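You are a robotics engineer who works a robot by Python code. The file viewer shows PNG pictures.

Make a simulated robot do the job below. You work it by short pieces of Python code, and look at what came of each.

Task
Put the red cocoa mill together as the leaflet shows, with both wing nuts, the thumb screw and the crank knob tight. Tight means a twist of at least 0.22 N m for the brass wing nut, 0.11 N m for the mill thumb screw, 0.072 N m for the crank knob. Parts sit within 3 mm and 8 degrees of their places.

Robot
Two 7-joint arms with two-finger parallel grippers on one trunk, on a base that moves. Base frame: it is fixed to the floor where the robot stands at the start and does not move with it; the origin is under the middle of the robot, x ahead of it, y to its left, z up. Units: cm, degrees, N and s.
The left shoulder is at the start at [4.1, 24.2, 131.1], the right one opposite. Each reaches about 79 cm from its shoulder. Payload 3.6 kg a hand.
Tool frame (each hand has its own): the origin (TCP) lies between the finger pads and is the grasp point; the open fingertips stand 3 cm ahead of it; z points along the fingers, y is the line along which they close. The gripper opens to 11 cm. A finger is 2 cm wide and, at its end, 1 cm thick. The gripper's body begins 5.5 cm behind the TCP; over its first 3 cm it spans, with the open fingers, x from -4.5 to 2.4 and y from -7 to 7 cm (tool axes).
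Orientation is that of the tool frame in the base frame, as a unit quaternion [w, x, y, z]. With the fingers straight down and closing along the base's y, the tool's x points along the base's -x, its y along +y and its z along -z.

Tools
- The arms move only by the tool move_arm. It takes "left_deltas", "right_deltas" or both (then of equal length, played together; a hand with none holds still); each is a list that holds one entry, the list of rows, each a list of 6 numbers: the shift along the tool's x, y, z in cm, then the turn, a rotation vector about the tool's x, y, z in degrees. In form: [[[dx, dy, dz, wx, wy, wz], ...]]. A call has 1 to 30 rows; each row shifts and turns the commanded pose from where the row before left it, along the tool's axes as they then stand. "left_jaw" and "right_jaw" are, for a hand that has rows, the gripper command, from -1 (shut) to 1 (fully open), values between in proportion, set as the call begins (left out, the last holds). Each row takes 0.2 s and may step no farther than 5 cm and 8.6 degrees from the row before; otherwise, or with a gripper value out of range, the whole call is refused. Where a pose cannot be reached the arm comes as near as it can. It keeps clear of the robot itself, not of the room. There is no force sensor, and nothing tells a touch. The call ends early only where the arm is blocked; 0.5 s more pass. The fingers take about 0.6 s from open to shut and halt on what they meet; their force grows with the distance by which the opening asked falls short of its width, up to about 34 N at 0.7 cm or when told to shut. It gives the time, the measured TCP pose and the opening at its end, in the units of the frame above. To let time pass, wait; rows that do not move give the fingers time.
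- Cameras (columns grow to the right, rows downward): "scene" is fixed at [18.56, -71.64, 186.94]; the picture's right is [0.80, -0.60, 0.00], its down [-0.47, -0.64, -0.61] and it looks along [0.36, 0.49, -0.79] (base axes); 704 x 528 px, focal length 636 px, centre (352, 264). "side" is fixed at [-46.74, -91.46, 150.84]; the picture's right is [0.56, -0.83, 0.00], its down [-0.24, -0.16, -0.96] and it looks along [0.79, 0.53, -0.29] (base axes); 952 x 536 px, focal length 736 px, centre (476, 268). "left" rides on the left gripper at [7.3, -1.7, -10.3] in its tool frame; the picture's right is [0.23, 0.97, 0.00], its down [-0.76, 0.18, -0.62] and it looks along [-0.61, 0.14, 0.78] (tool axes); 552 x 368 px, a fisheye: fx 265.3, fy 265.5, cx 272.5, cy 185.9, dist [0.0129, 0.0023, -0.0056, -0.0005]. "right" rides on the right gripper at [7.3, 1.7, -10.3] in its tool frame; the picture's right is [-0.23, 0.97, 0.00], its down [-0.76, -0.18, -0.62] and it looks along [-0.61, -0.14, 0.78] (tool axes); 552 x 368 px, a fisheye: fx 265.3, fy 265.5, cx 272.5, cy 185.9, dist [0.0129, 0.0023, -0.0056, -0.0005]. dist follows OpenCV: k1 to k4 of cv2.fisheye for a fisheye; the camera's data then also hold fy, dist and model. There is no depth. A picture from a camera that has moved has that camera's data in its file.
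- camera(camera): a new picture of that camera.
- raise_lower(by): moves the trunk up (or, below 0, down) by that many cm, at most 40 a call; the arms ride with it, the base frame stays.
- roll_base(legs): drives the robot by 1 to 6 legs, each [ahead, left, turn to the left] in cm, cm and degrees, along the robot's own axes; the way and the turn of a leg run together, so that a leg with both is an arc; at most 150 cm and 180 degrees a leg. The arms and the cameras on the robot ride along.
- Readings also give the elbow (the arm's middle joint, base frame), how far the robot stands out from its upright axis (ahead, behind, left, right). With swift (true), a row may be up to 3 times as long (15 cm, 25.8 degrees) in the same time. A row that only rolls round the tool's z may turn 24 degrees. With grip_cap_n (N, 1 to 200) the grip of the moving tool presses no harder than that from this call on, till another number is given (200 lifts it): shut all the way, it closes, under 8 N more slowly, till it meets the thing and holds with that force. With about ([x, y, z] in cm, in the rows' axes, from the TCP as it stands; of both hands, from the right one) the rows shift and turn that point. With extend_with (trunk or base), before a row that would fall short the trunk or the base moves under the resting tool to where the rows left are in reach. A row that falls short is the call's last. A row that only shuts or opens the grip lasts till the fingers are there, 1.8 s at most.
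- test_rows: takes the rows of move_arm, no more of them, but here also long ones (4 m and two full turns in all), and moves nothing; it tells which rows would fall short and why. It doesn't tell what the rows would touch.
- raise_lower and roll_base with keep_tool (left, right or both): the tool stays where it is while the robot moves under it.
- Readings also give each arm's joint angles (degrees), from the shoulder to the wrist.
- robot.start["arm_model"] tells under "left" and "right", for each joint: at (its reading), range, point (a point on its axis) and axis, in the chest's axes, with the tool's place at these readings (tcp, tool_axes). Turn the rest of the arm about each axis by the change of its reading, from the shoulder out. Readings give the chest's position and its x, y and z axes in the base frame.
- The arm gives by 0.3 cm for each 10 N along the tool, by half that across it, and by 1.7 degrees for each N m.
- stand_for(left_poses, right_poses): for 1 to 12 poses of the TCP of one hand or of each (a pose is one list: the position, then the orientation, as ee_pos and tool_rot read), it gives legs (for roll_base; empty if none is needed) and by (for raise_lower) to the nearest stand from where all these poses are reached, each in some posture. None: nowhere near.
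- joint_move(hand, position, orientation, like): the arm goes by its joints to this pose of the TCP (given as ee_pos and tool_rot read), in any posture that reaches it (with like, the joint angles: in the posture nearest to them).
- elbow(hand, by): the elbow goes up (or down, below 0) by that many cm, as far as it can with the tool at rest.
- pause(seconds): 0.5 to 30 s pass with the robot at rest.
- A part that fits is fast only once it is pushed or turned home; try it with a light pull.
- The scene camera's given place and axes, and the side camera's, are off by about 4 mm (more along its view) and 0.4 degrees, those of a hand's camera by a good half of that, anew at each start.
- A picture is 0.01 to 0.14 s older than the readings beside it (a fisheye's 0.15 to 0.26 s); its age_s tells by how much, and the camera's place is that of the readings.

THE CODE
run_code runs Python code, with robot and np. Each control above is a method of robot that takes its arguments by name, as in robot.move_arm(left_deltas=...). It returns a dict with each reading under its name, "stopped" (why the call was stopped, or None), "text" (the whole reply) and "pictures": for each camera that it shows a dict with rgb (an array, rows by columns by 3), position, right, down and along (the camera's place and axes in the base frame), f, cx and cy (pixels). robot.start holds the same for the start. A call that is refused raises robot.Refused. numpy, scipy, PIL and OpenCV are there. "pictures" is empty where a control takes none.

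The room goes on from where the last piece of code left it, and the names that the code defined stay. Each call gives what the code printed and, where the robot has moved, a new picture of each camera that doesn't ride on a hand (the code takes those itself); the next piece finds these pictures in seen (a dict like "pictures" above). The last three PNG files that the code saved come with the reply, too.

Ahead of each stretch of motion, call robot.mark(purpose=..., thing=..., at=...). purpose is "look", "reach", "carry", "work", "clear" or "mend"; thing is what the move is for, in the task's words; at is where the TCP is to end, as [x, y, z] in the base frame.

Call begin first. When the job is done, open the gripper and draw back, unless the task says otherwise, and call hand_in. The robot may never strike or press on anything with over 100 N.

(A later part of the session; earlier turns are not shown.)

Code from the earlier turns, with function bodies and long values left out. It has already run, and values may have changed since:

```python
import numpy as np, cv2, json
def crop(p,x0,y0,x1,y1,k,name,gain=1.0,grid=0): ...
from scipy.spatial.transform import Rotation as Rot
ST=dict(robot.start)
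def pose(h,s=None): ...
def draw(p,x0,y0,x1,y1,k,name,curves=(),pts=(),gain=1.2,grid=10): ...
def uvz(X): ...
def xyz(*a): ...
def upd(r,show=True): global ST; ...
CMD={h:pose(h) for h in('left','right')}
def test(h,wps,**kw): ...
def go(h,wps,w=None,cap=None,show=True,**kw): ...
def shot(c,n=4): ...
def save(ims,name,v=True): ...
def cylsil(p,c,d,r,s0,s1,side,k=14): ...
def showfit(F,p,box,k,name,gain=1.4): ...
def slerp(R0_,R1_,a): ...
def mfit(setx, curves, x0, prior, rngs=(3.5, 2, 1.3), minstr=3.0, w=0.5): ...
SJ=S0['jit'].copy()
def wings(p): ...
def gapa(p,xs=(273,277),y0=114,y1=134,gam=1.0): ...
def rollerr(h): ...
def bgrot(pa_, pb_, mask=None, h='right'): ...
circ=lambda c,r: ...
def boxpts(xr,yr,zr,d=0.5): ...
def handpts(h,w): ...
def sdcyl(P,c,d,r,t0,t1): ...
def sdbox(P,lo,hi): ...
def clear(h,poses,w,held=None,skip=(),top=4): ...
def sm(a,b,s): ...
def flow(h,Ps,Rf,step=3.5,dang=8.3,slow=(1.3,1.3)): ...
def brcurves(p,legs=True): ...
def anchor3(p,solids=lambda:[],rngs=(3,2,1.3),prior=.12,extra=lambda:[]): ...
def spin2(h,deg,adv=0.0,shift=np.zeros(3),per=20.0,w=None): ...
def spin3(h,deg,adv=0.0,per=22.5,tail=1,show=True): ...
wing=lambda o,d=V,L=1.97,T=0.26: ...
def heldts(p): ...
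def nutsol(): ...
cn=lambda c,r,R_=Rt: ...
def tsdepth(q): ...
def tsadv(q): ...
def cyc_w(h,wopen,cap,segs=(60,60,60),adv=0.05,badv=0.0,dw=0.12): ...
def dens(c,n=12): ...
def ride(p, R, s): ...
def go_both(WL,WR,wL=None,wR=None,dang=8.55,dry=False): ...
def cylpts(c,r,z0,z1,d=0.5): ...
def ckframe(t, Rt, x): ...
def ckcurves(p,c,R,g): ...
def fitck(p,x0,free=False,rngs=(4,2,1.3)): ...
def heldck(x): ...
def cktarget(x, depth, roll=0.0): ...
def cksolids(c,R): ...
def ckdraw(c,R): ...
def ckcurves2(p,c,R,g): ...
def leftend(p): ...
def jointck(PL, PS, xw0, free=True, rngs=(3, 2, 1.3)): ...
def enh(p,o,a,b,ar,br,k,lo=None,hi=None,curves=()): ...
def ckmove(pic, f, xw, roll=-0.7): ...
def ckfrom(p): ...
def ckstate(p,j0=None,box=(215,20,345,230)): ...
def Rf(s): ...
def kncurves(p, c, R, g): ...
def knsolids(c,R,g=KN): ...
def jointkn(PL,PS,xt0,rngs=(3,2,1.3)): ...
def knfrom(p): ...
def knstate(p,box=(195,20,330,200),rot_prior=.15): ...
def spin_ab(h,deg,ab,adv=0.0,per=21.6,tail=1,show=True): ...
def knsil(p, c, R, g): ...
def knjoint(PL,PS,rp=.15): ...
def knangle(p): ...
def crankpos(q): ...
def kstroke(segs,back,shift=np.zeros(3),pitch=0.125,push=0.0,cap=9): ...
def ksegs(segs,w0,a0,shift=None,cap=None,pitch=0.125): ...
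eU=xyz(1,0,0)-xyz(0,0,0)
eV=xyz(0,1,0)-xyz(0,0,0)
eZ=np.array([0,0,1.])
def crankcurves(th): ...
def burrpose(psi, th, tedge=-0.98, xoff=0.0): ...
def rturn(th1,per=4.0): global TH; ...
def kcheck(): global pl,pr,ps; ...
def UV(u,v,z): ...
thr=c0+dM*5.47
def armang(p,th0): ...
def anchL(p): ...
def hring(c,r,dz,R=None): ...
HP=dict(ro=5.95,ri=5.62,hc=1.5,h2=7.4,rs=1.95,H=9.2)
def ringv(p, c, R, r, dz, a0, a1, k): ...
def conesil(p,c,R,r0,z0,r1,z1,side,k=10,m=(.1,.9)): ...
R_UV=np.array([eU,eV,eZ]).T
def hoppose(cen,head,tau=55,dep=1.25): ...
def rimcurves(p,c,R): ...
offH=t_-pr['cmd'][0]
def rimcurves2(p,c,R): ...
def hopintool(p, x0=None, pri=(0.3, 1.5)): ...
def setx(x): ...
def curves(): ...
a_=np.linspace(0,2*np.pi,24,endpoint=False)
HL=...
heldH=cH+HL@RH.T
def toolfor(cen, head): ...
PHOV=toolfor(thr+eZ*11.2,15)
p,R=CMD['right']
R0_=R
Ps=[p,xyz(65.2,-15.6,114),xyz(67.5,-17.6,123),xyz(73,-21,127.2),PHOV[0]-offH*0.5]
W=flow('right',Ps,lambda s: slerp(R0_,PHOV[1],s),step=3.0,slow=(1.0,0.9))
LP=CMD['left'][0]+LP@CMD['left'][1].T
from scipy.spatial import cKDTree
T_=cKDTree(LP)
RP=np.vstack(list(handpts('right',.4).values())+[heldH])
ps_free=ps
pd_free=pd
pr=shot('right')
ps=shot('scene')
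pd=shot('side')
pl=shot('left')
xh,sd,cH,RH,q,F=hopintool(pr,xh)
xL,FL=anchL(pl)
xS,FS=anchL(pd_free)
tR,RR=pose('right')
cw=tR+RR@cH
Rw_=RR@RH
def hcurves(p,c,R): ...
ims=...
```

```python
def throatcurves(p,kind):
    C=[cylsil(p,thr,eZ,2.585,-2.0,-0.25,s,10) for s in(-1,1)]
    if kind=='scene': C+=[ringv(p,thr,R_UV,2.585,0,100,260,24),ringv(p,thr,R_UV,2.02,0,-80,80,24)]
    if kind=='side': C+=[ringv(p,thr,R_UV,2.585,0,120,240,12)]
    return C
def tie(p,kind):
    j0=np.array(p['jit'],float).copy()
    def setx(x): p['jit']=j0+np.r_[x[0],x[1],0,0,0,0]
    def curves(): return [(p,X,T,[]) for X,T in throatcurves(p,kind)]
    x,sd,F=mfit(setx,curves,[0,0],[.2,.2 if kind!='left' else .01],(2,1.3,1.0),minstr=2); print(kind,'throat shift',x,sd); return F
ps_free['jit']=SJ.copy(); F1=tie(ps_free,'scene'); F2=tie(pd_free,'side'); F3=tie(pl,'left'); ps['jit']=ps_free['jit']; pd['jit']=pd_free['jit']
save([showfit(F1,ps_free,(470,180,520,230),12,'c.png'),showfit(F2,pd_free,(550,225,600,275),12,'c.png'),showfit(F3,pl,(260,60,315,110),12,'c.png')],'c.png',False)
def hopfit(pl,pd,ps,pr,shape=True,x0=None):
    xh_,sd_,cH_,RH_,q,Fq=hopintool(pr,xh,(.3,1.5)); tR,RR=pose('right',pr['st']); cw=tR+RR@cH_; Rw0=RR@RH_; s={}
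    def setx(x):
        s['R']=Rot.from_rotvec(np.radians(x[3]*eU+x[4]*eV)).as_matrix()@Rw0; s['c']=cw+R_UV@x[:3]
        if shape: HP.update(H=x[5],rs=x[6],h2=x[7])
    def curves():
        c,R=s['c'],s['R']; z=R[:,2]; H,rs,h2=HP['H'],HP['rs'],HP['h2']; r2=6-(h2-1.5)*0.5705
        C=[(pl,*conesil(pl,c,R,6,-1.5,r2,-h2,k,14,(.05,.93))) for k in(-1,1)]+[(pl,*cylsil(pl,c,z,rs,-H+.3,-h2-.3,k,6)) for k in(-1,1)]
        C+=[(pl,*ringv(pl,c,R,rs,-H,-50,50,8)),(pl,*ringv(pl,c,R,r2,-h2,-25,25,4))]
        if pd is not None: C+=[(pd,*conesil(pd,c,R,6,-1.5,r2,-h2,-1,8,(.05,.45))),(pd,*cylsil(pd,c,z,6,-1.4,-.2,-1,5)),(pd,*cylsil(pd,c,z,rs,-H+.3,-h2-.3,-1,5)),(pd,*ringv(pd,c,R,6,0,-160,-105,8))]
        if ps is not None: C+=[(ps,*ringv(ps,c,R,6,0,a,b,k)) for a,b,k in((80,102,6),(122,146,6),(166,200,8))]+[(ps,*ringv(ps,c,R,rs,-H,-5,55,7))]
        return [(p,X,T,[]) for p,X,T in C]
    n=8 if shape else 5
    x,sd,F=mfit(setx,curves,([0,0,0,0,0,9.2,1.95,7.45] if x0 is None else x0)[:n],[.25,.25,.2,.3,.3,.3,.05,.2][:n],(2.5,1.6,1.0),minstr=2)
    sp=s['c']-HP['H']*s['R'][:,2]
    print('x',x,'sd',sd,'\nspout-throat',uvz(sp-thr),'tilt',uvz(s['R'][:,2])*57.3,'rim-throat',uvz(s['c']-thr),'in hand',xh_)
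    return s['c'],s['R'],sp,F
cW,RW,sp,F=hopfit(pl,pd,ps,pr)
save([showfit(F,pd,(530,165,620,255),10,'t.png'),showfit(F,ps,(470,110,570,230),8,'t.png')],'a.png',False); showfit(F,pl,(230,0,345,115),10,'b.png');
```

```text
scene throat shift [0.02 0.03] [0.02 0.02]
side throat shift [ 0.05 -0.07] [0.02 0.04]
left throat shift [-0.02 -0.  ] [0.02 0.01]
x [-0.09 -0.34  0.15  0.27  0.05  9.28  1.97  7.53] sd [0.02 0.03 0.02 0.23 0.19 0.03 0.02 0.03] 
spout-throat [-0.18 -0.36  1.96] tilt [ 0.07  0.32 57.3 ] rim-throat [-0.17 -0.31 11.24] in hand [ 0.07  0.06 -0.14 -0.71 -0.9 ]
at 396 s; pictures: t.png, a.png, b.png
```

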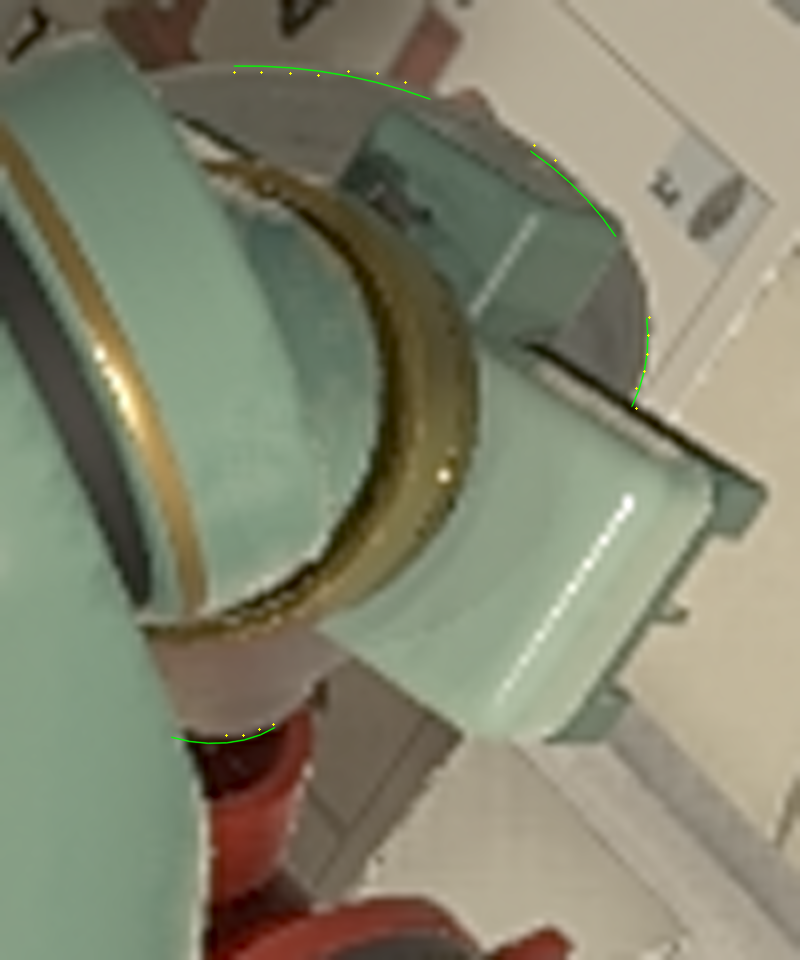

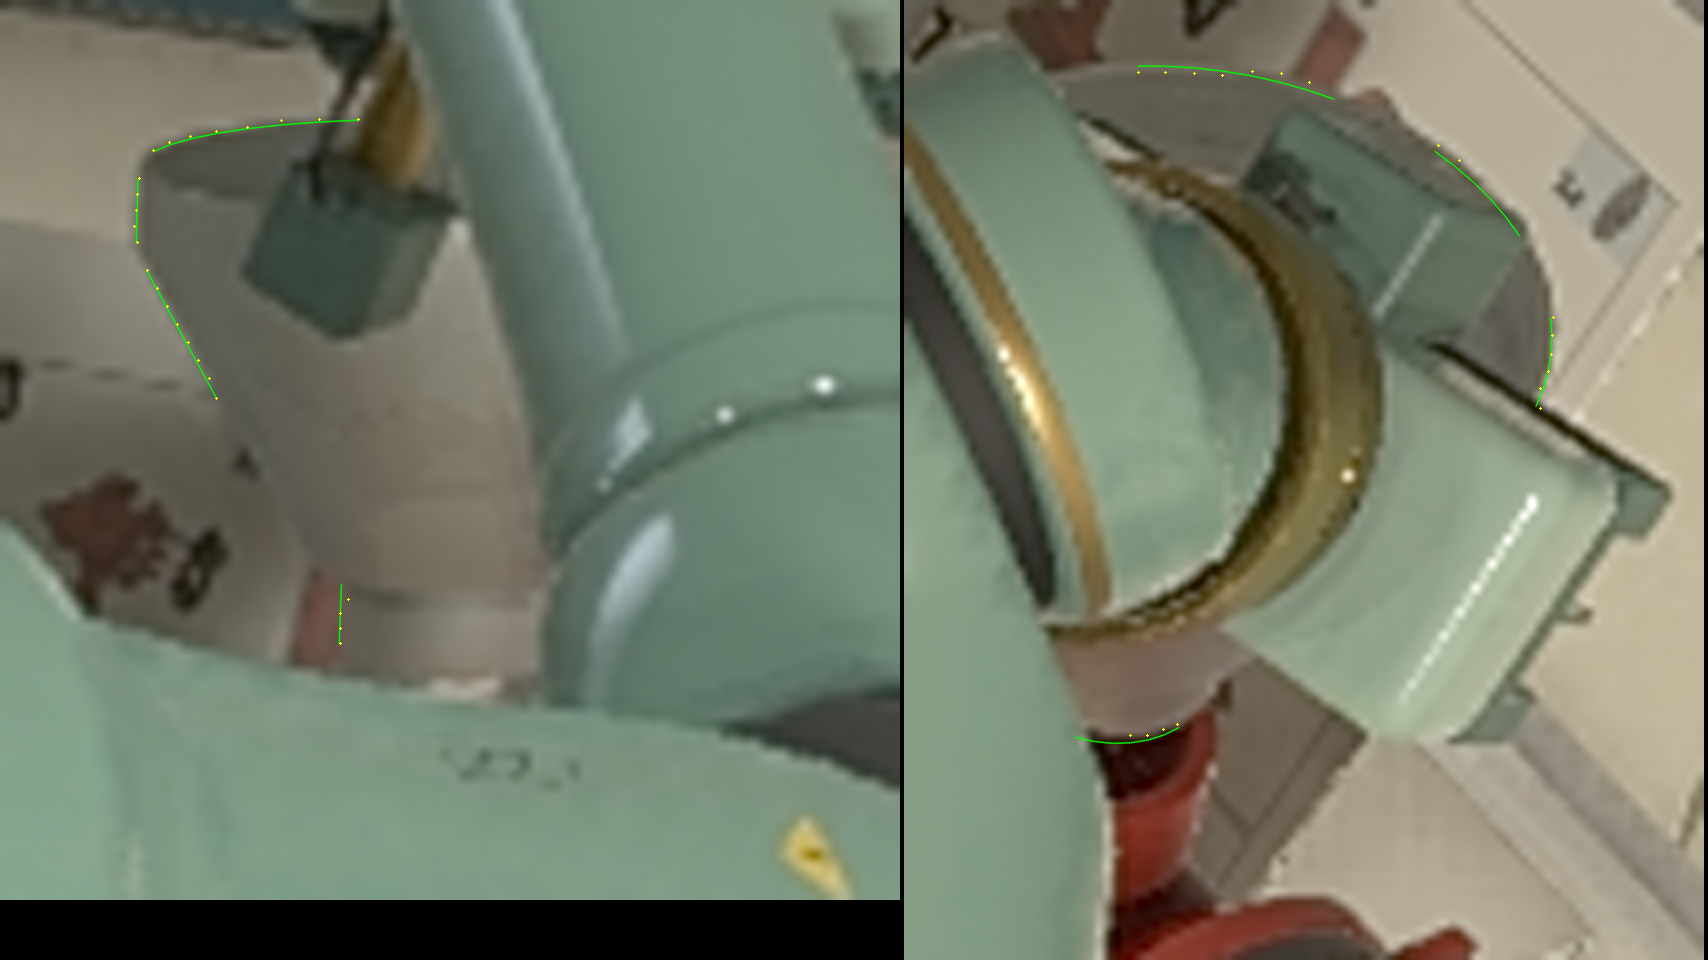

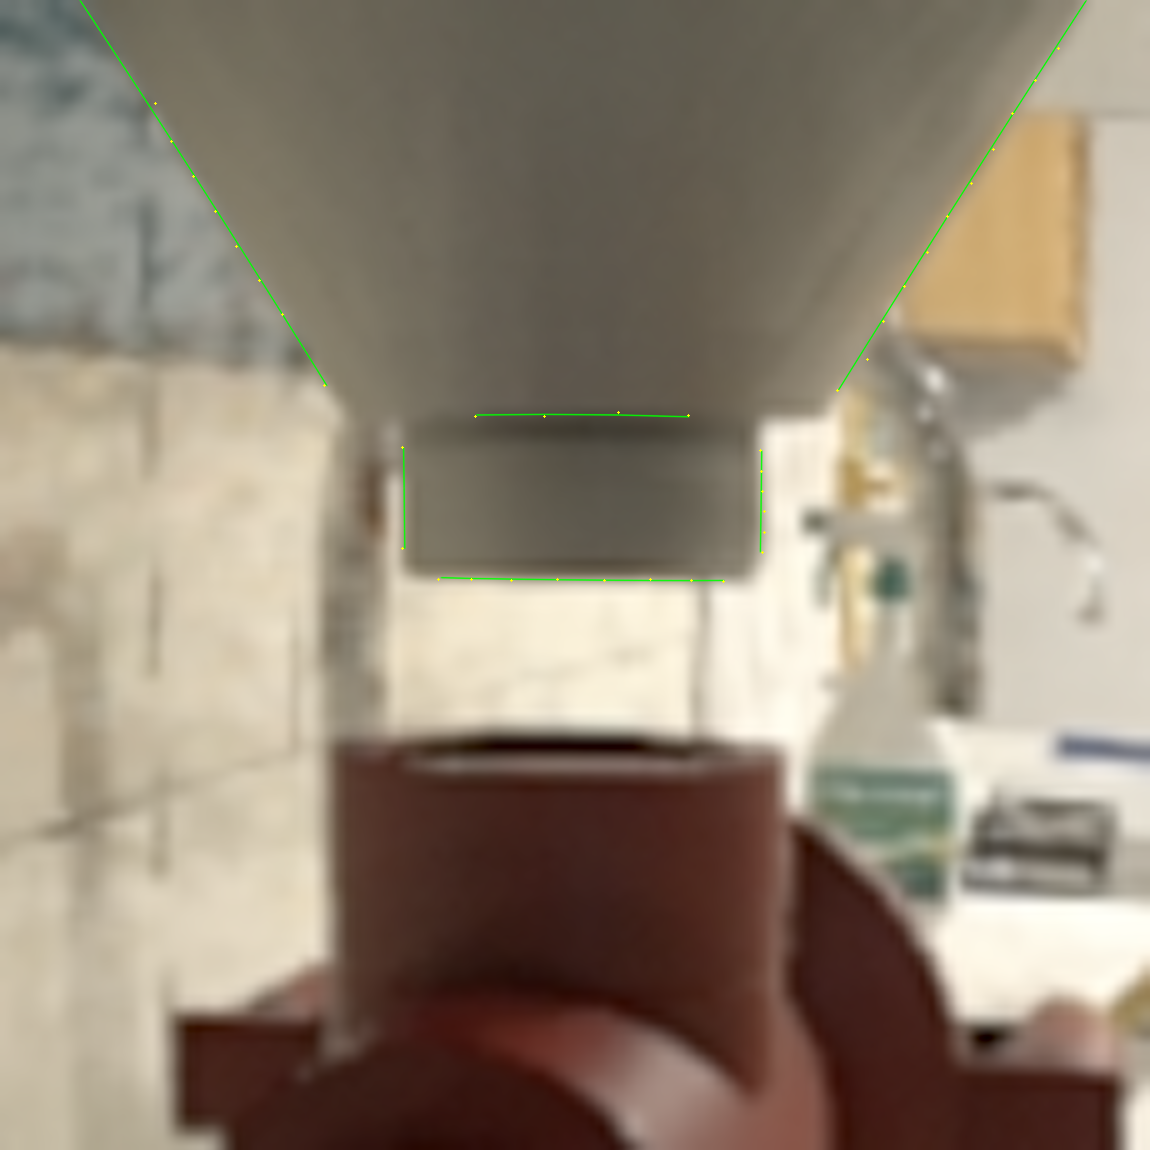

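```python
p,R=CMD['right']; d=thr+0.33*eZ-sp; d-=0.02*eV
ax=RW[:,2]; Q=Rot.from_rotvec(np.cross(ax,eZ)).as_matrix(); tR,_=pose('right')
pn=p+d+(Q@(tR-sp)-(tR-sp)); w=(pn,Q@R,0.9)
go('right',[w,w])
pr=shot('right'); ps=shot('scene'); ps['jit']=ps_free['jit']; pd=shot('side'); pd['jit']=pd_free['jit']; plp=pl; pl=shot('left')
print(anchL(pl)[0],plp['jit']); tie(pl,'left')
cW,RW,sp,F=hopfit(pl,pd,ps,pr,False,[-.09,-.3,.15,0,0])
save([showfit(F,pd,(530,165,620,255),10,'t.png'),showfit(F,ps,(470,110,570,230),8,'t.png')],'a.png',False); showfit(F,pl,(230,0,345,115),10,'b.png');
```

```text
right t 396.6 [ 80.2  -24.37 126.04] err [ 0.1   0.13 -0.06] [-0.2   0.12 -0.52] w 0.39 q [ 71. -10. -49.  83.  52. -99.  63.] el [ 50. -47. 121.]
[ 0.07 -0.13 -0.04  0.22 -0.01  0.18] [ 0.06 -0.14 -0.07  0.18 -0.02  0.2 ]
left throat shift [-0.01 -0.  ] [0.01 0.01]
x [-0.12 -0.3   0.27  0.18 -0.07] sd [0.02 0.03 0.02 0.24 0.19] 
spout-throat [0.18 0.01 0.41] tilt [-0.57  0.45 57.3 ] rim-throat [0.09 0.08 9.7 ] in hand [ 0.04  0.05 -0.12 -0.73 -1.33]
at 397 s; pictures: scene, side, t.png, a.png, b.png
```

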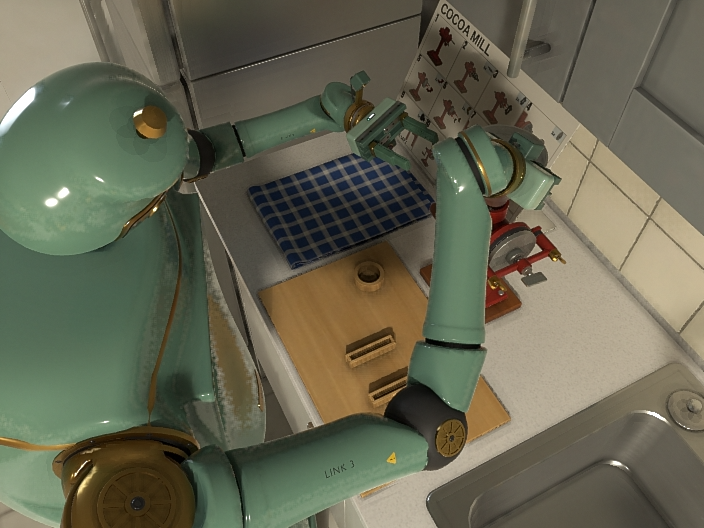

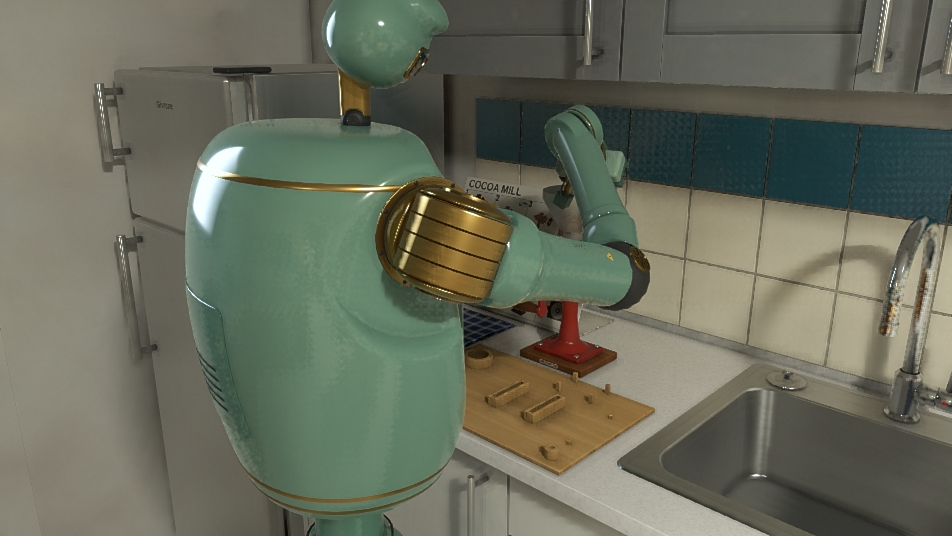

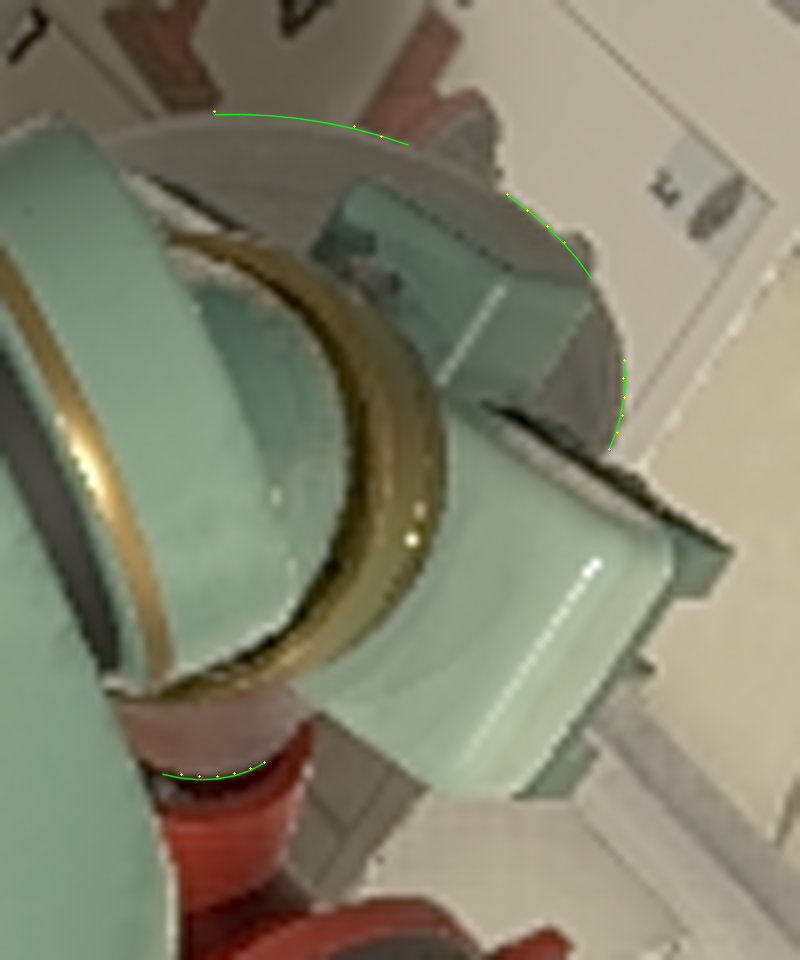

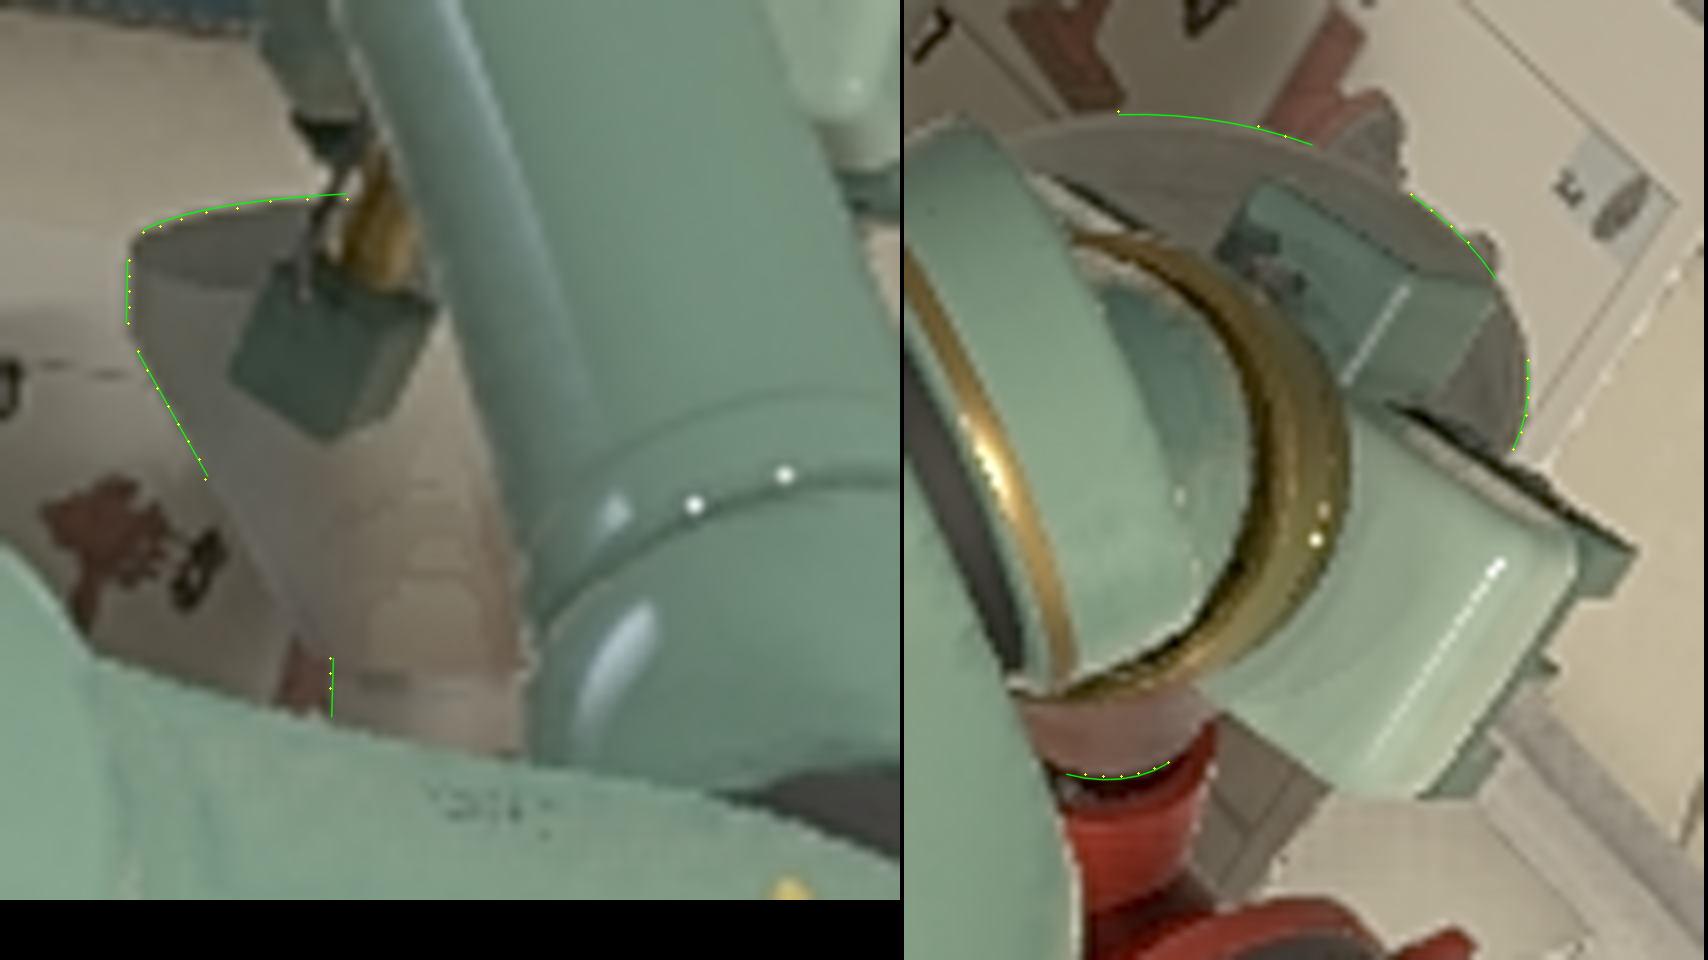

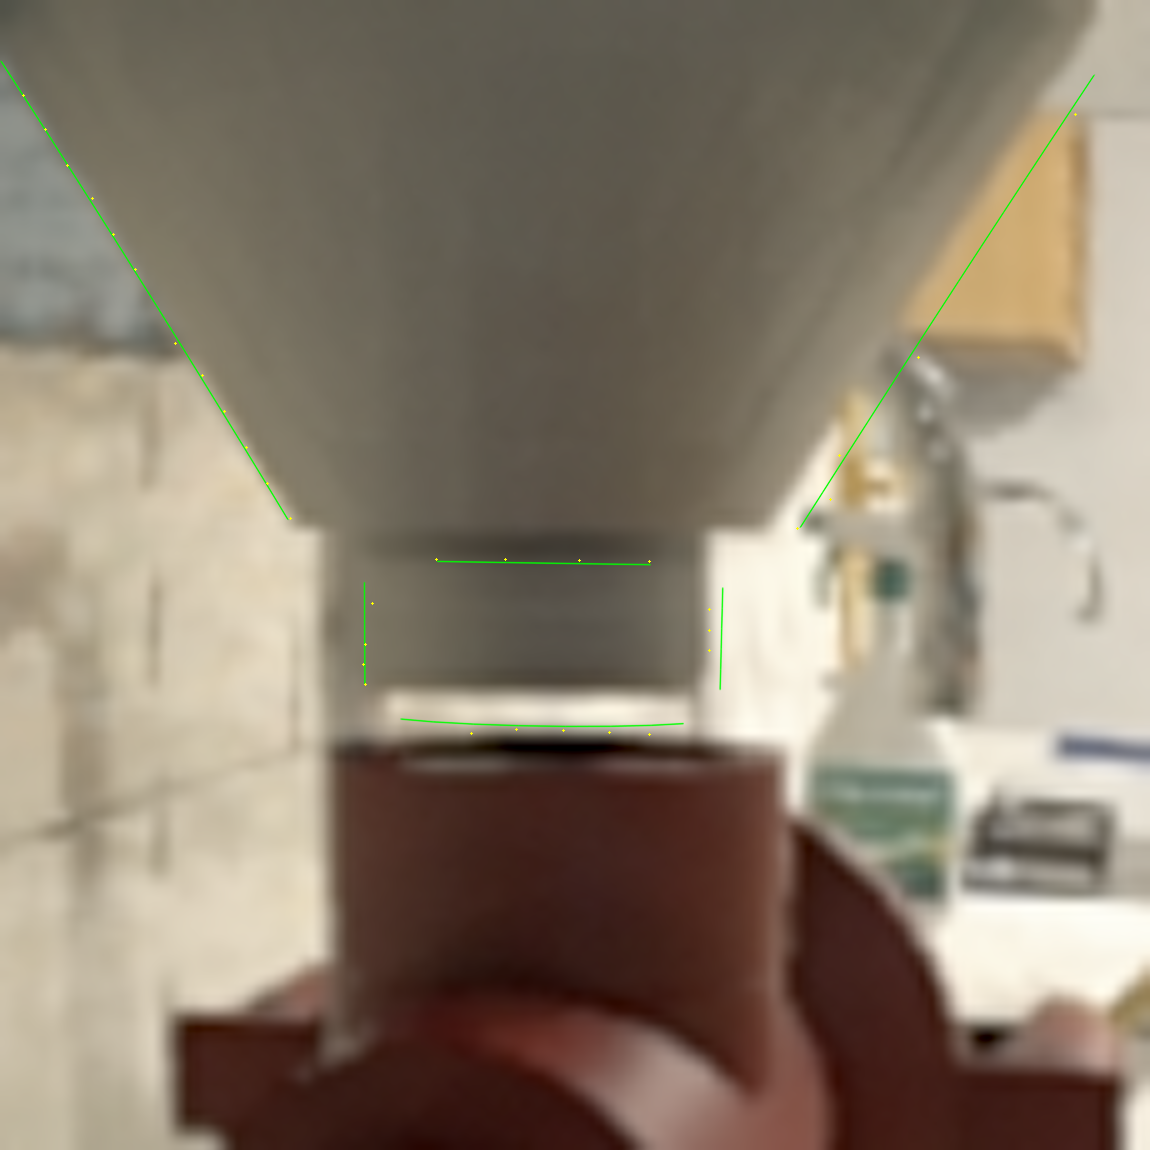

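```python
pl_1=pl
pl=shot('left'); pr=shot('right'); ps=shot('scene'); ps['jit']=ps_free['jit']; pd=shot('side'); pd['jit']=pd_free['jit']
anchL(pl); tie(pl,'left')
print(np.abs(pl['f32']-pl_1['f32'])[0:80,240:340].mean(), np.abs(pl['f32']-pl_1['f32'])[100:180,240:340].mean())
cW,RW,sp,F=hopfit(pl,pd,ps,pr,False,[.03,-.3,.5,0,0])
save([showfit(F,pd,(530,165,620,255),10,'t.png'),showfit(F,ps,(470,110,570,230),8,'t.png')],'a.png',False); showfit(F,pl,(230,0,345,115),10,'b.png');
```

```text
left throat shift [-0.01 -0.  ] [0.01 0.01]
1.4618334 0.8368854
x [ 0.02 -0.11  0.6  -0.03  0.12] sd [0.02 0.03 0.01 0.24 0.16] 
spout-throat [0.3  0.16 0.74] tilt [-0.42  0.65 57.29] rim-throat [ 0.23  0.27 10.03] in hand [ 0.04  0.05 -0.11 -0.72 -1.37]
at 397 s; pictures: t.png, a.png, b.png
```

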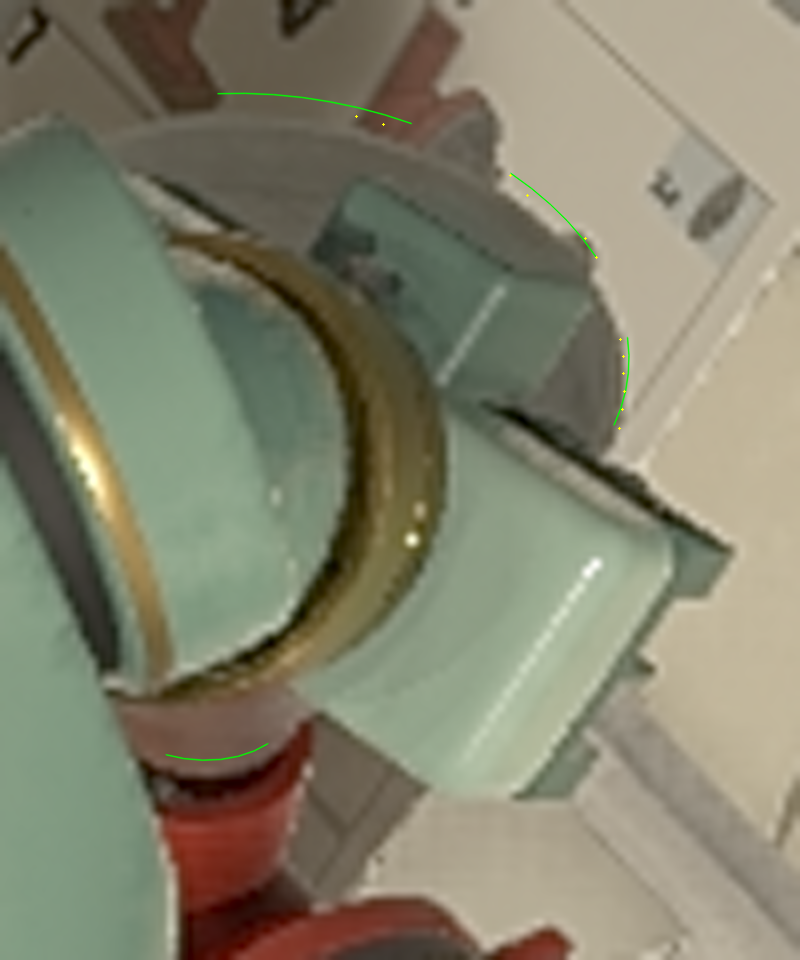

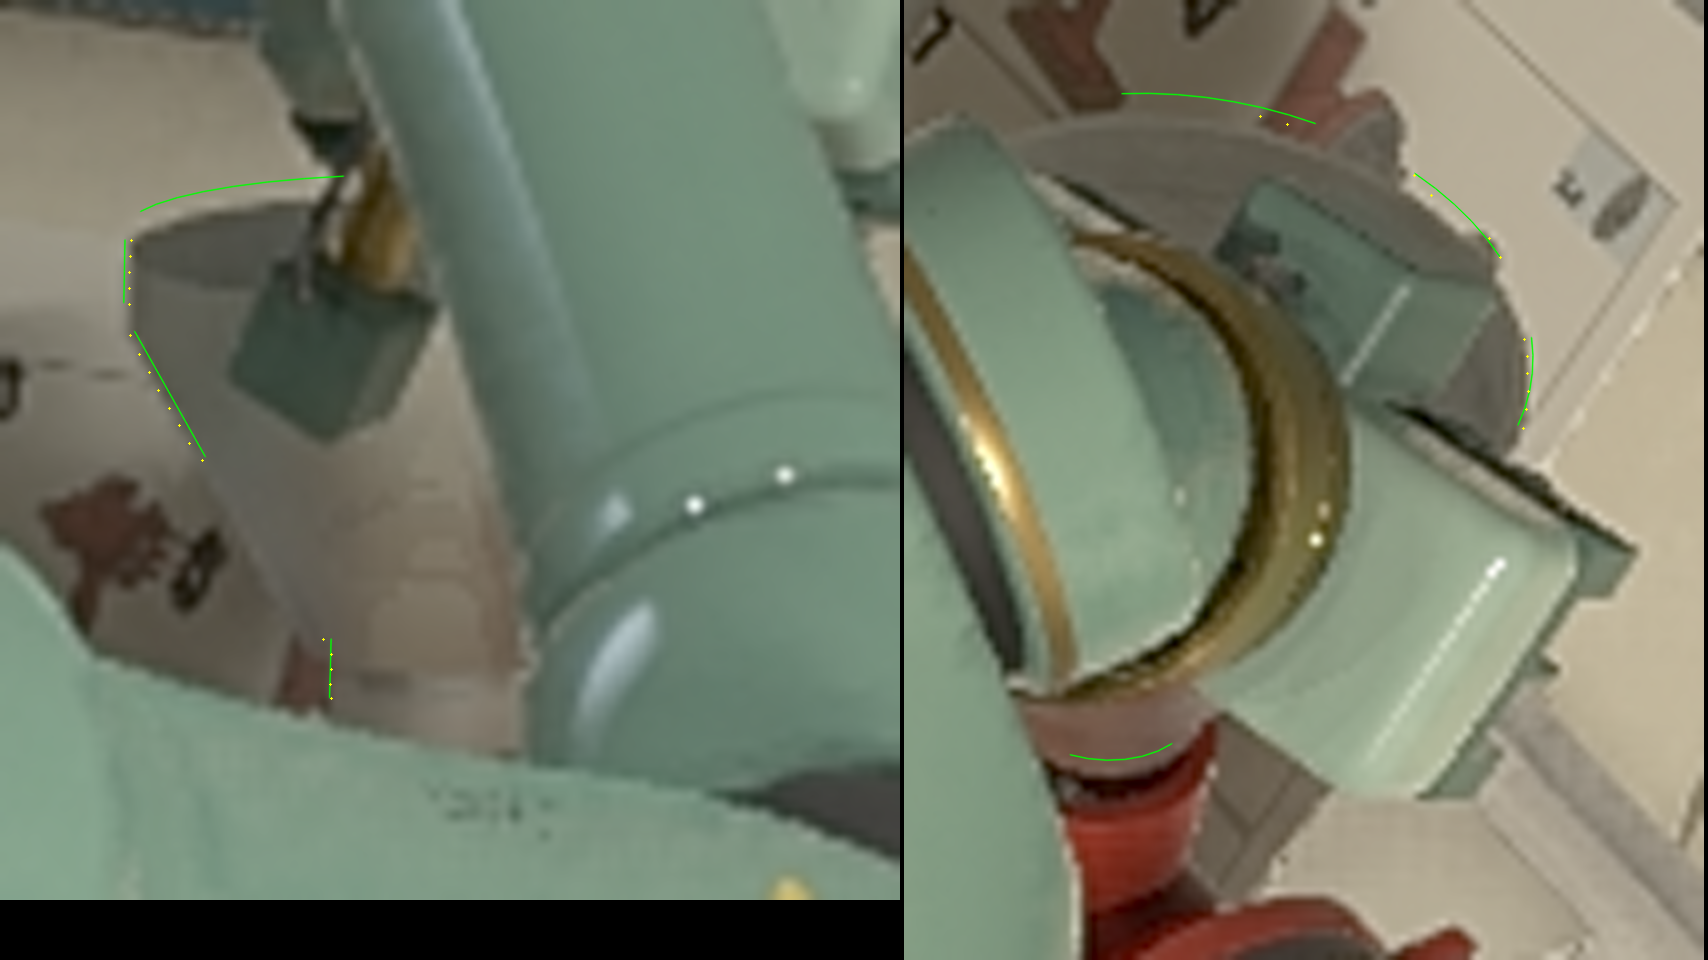

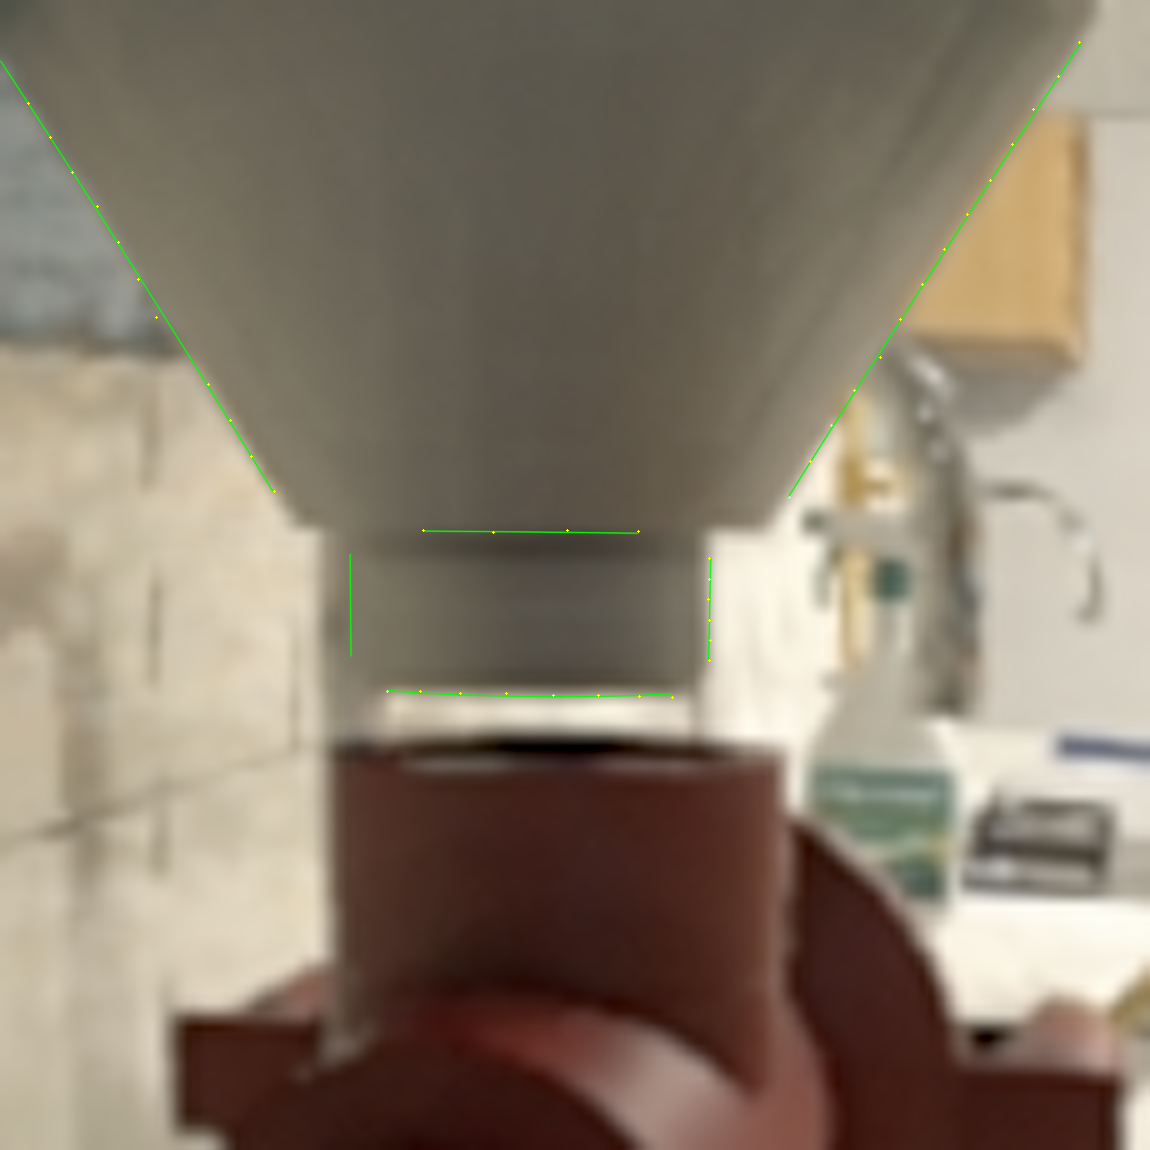

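```python
upd(robot.pause(seconds=0.5),False)
def look4(x0):
    global pl,pr,ps,pd,cW,RW,sp,F
    pl=shot('left'); pr=shot('right'); ps=shot('scene'); ps['jit']=ps_free['jit']; pd=shot('side'); pd['jit']=pd_free['jit']
    anchL(pl); tie(pl,'left')
    cW,RW,sp,F=hopfit(pl,pd,ps,pr,False,x0)
    save([showfit(F,pd,(530,165,620,255),10,'a.png'),showfit(F,ps,(470,110,570,230),8,'a.png')],'a.png',False); showfit(F,pl,(230,0,345,115),10,'b.png')
look4([-.08,-.28,.22,0,0]); print(uvz(pose('right')[0]))
```

```text
left throat shift [-0.01 -0.  ] [0.01 0.01]
x [ 0.12 -0.14  0.1   0.09  0.32] sd [0.01 0.02 0.01 0.22 0.15] 
spout-throat [0.38 0.16 0.26] tilt [-0.47  0.49 57.3 ] rim-throat [0.3  0.24 9.54] in hand [ 0.04  0.05 -0.11 -0.76 -1.48]
[ 80.19 -24.36 126.04]
at 397 s; pictures: scene, side, a.png, b.png
```

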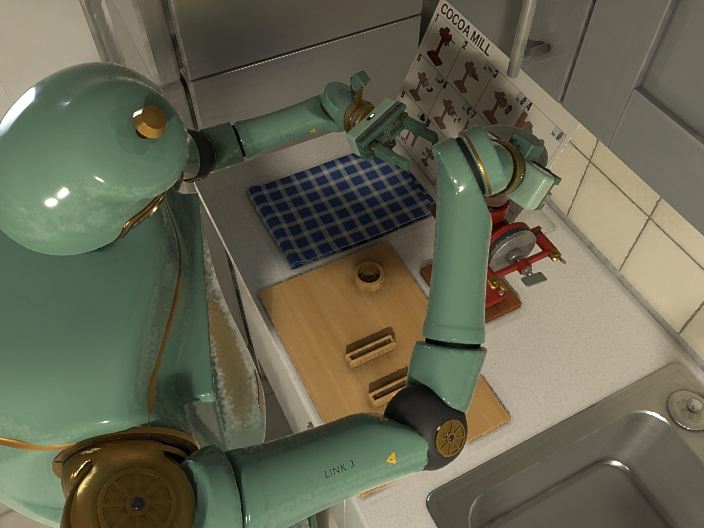

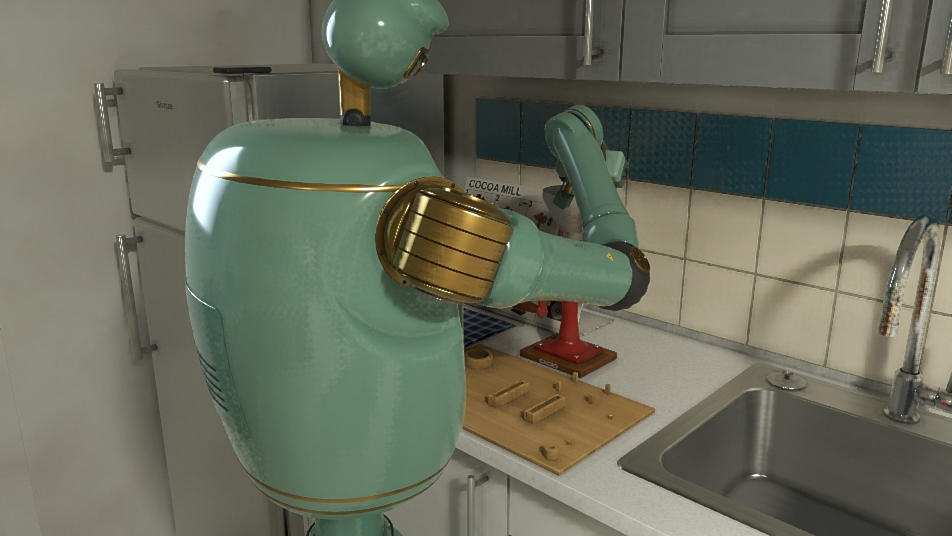

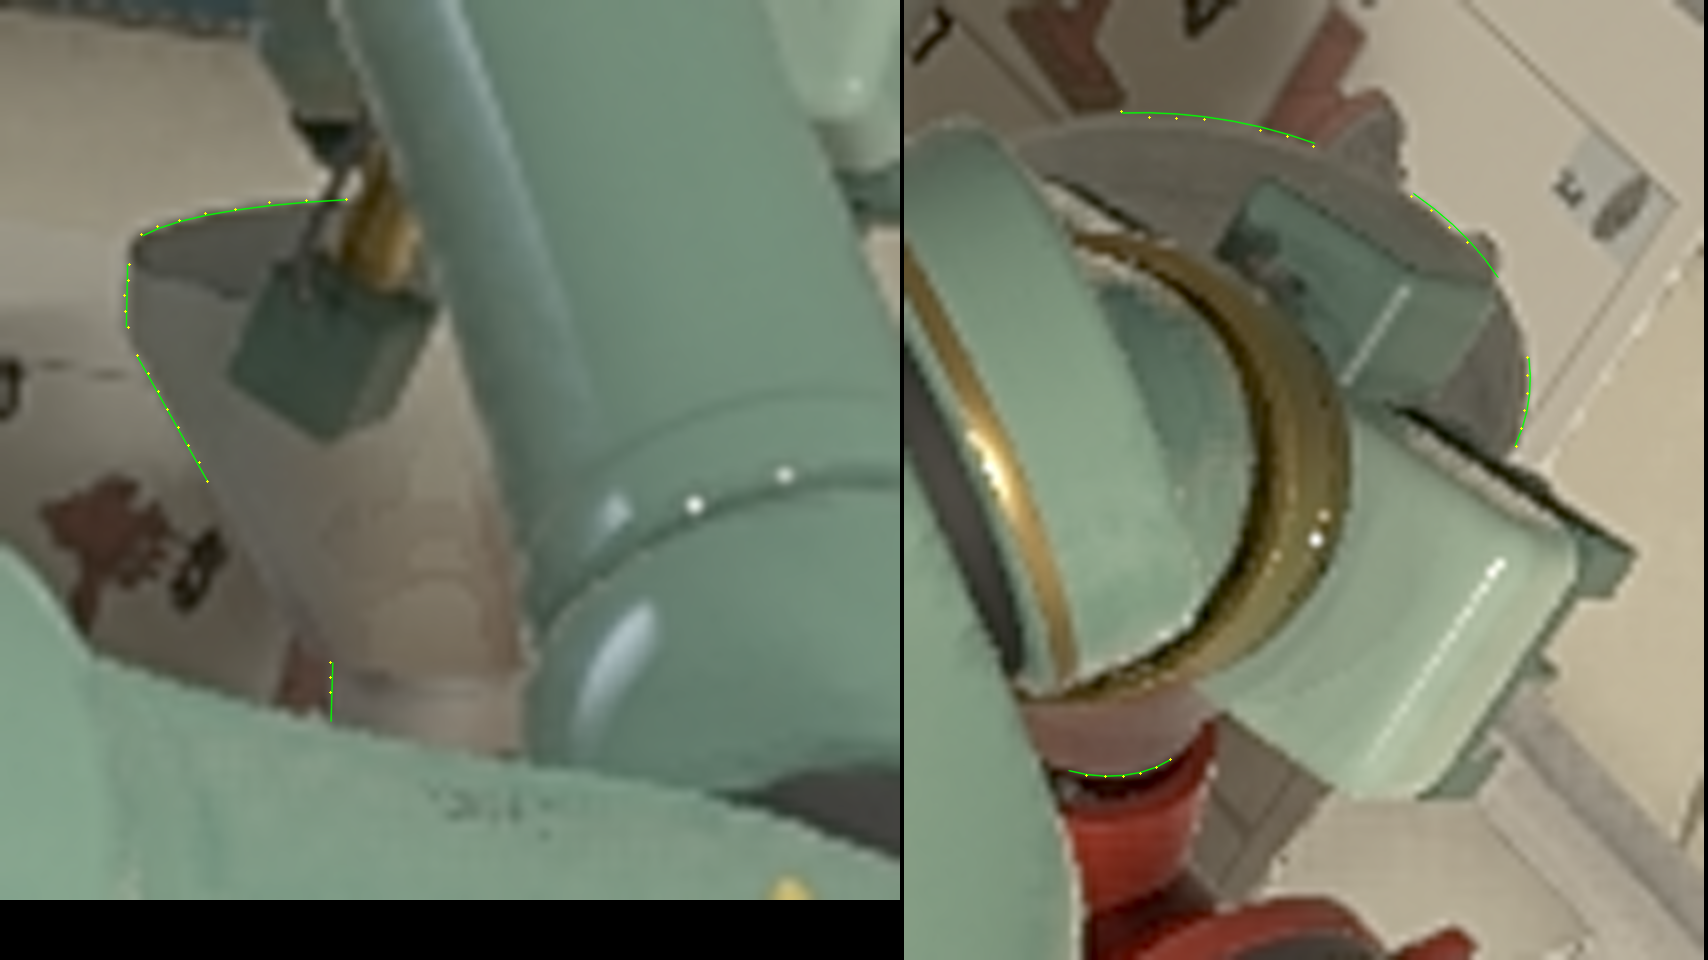

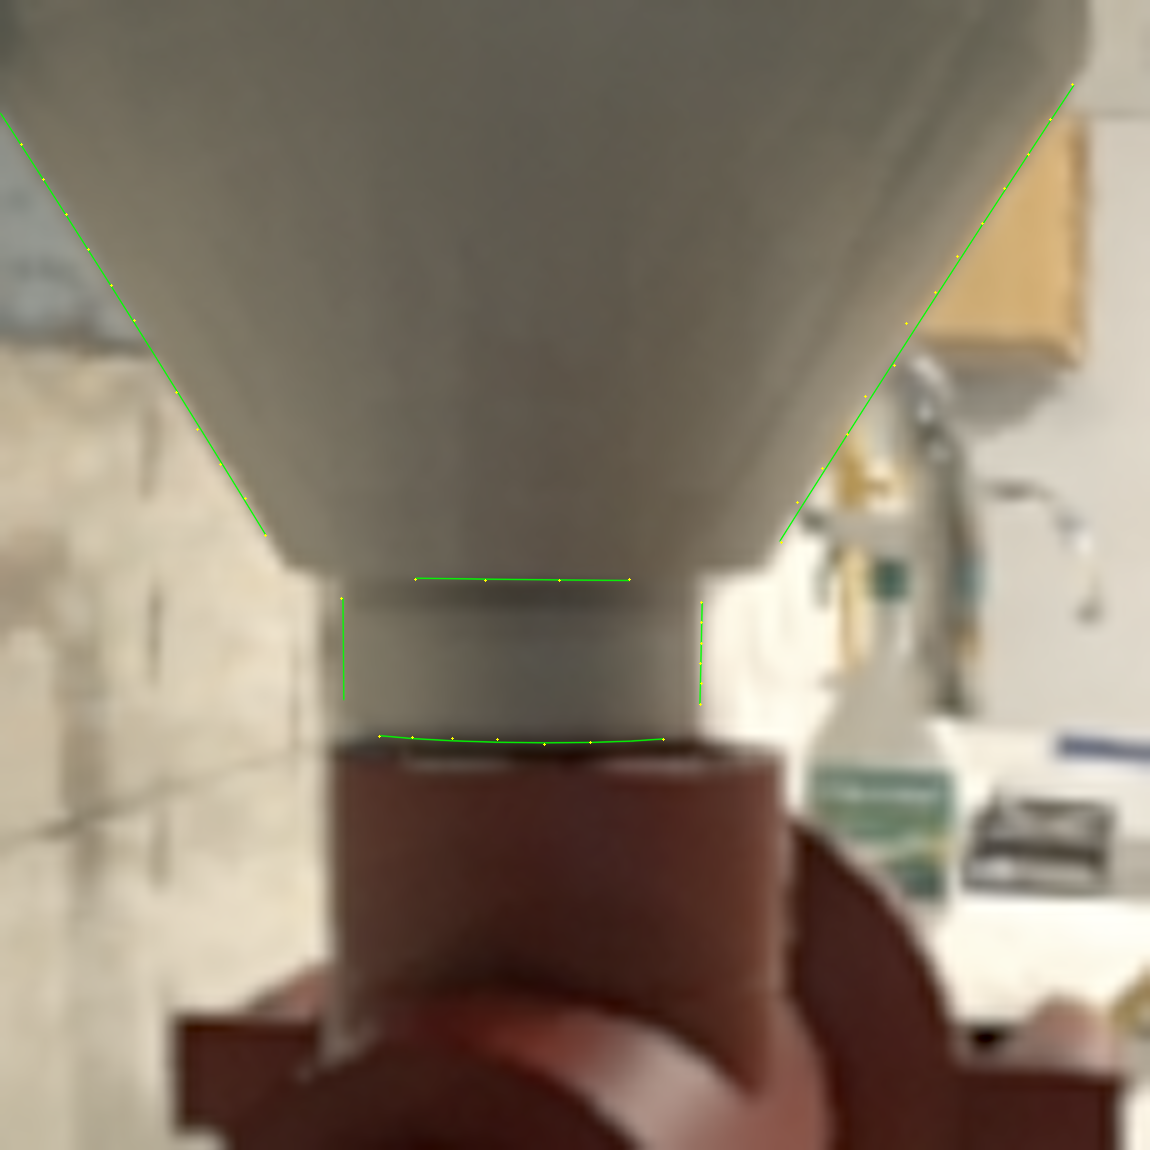

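```python
p,R=CMD['right']
go('right',[(p-0.37*eU-0.14*eV,R)])
upd(robot.pause(seconds=0.5),False)
look4([.12,-.14,.1,0,.2]); print(uvz(pose('right')[0]))
```

```text
right t 397.6 [ 79.8  -24.59 126.08] err [ 0.07  0.05 -0.02] [-0.12 -0.02 -0.37] w 0.39 q [  70.   -9.  -49.   84.   53. -100.   64.] el [ 50. -47. 121.]
left throat shift [-0.01 -0.  ] [0.01 0.01]
x [ 0.15 -0.16  0.01  0.06  0.39] sd [0.02 0.03 0.02 0.22 0.15] 
spout-throat [ 0.01 -0.03  0.22] tilt [-0.34  0.47 57.3 ] rim-throat [-0.05  0.04  9.5 ] in hand [ 0.03  0.05 -0.11 -0.71 -1.41]
[ 79.83 -24.54 126.09]
at 398 s; pictures: scene, side, a.png, b.png
```

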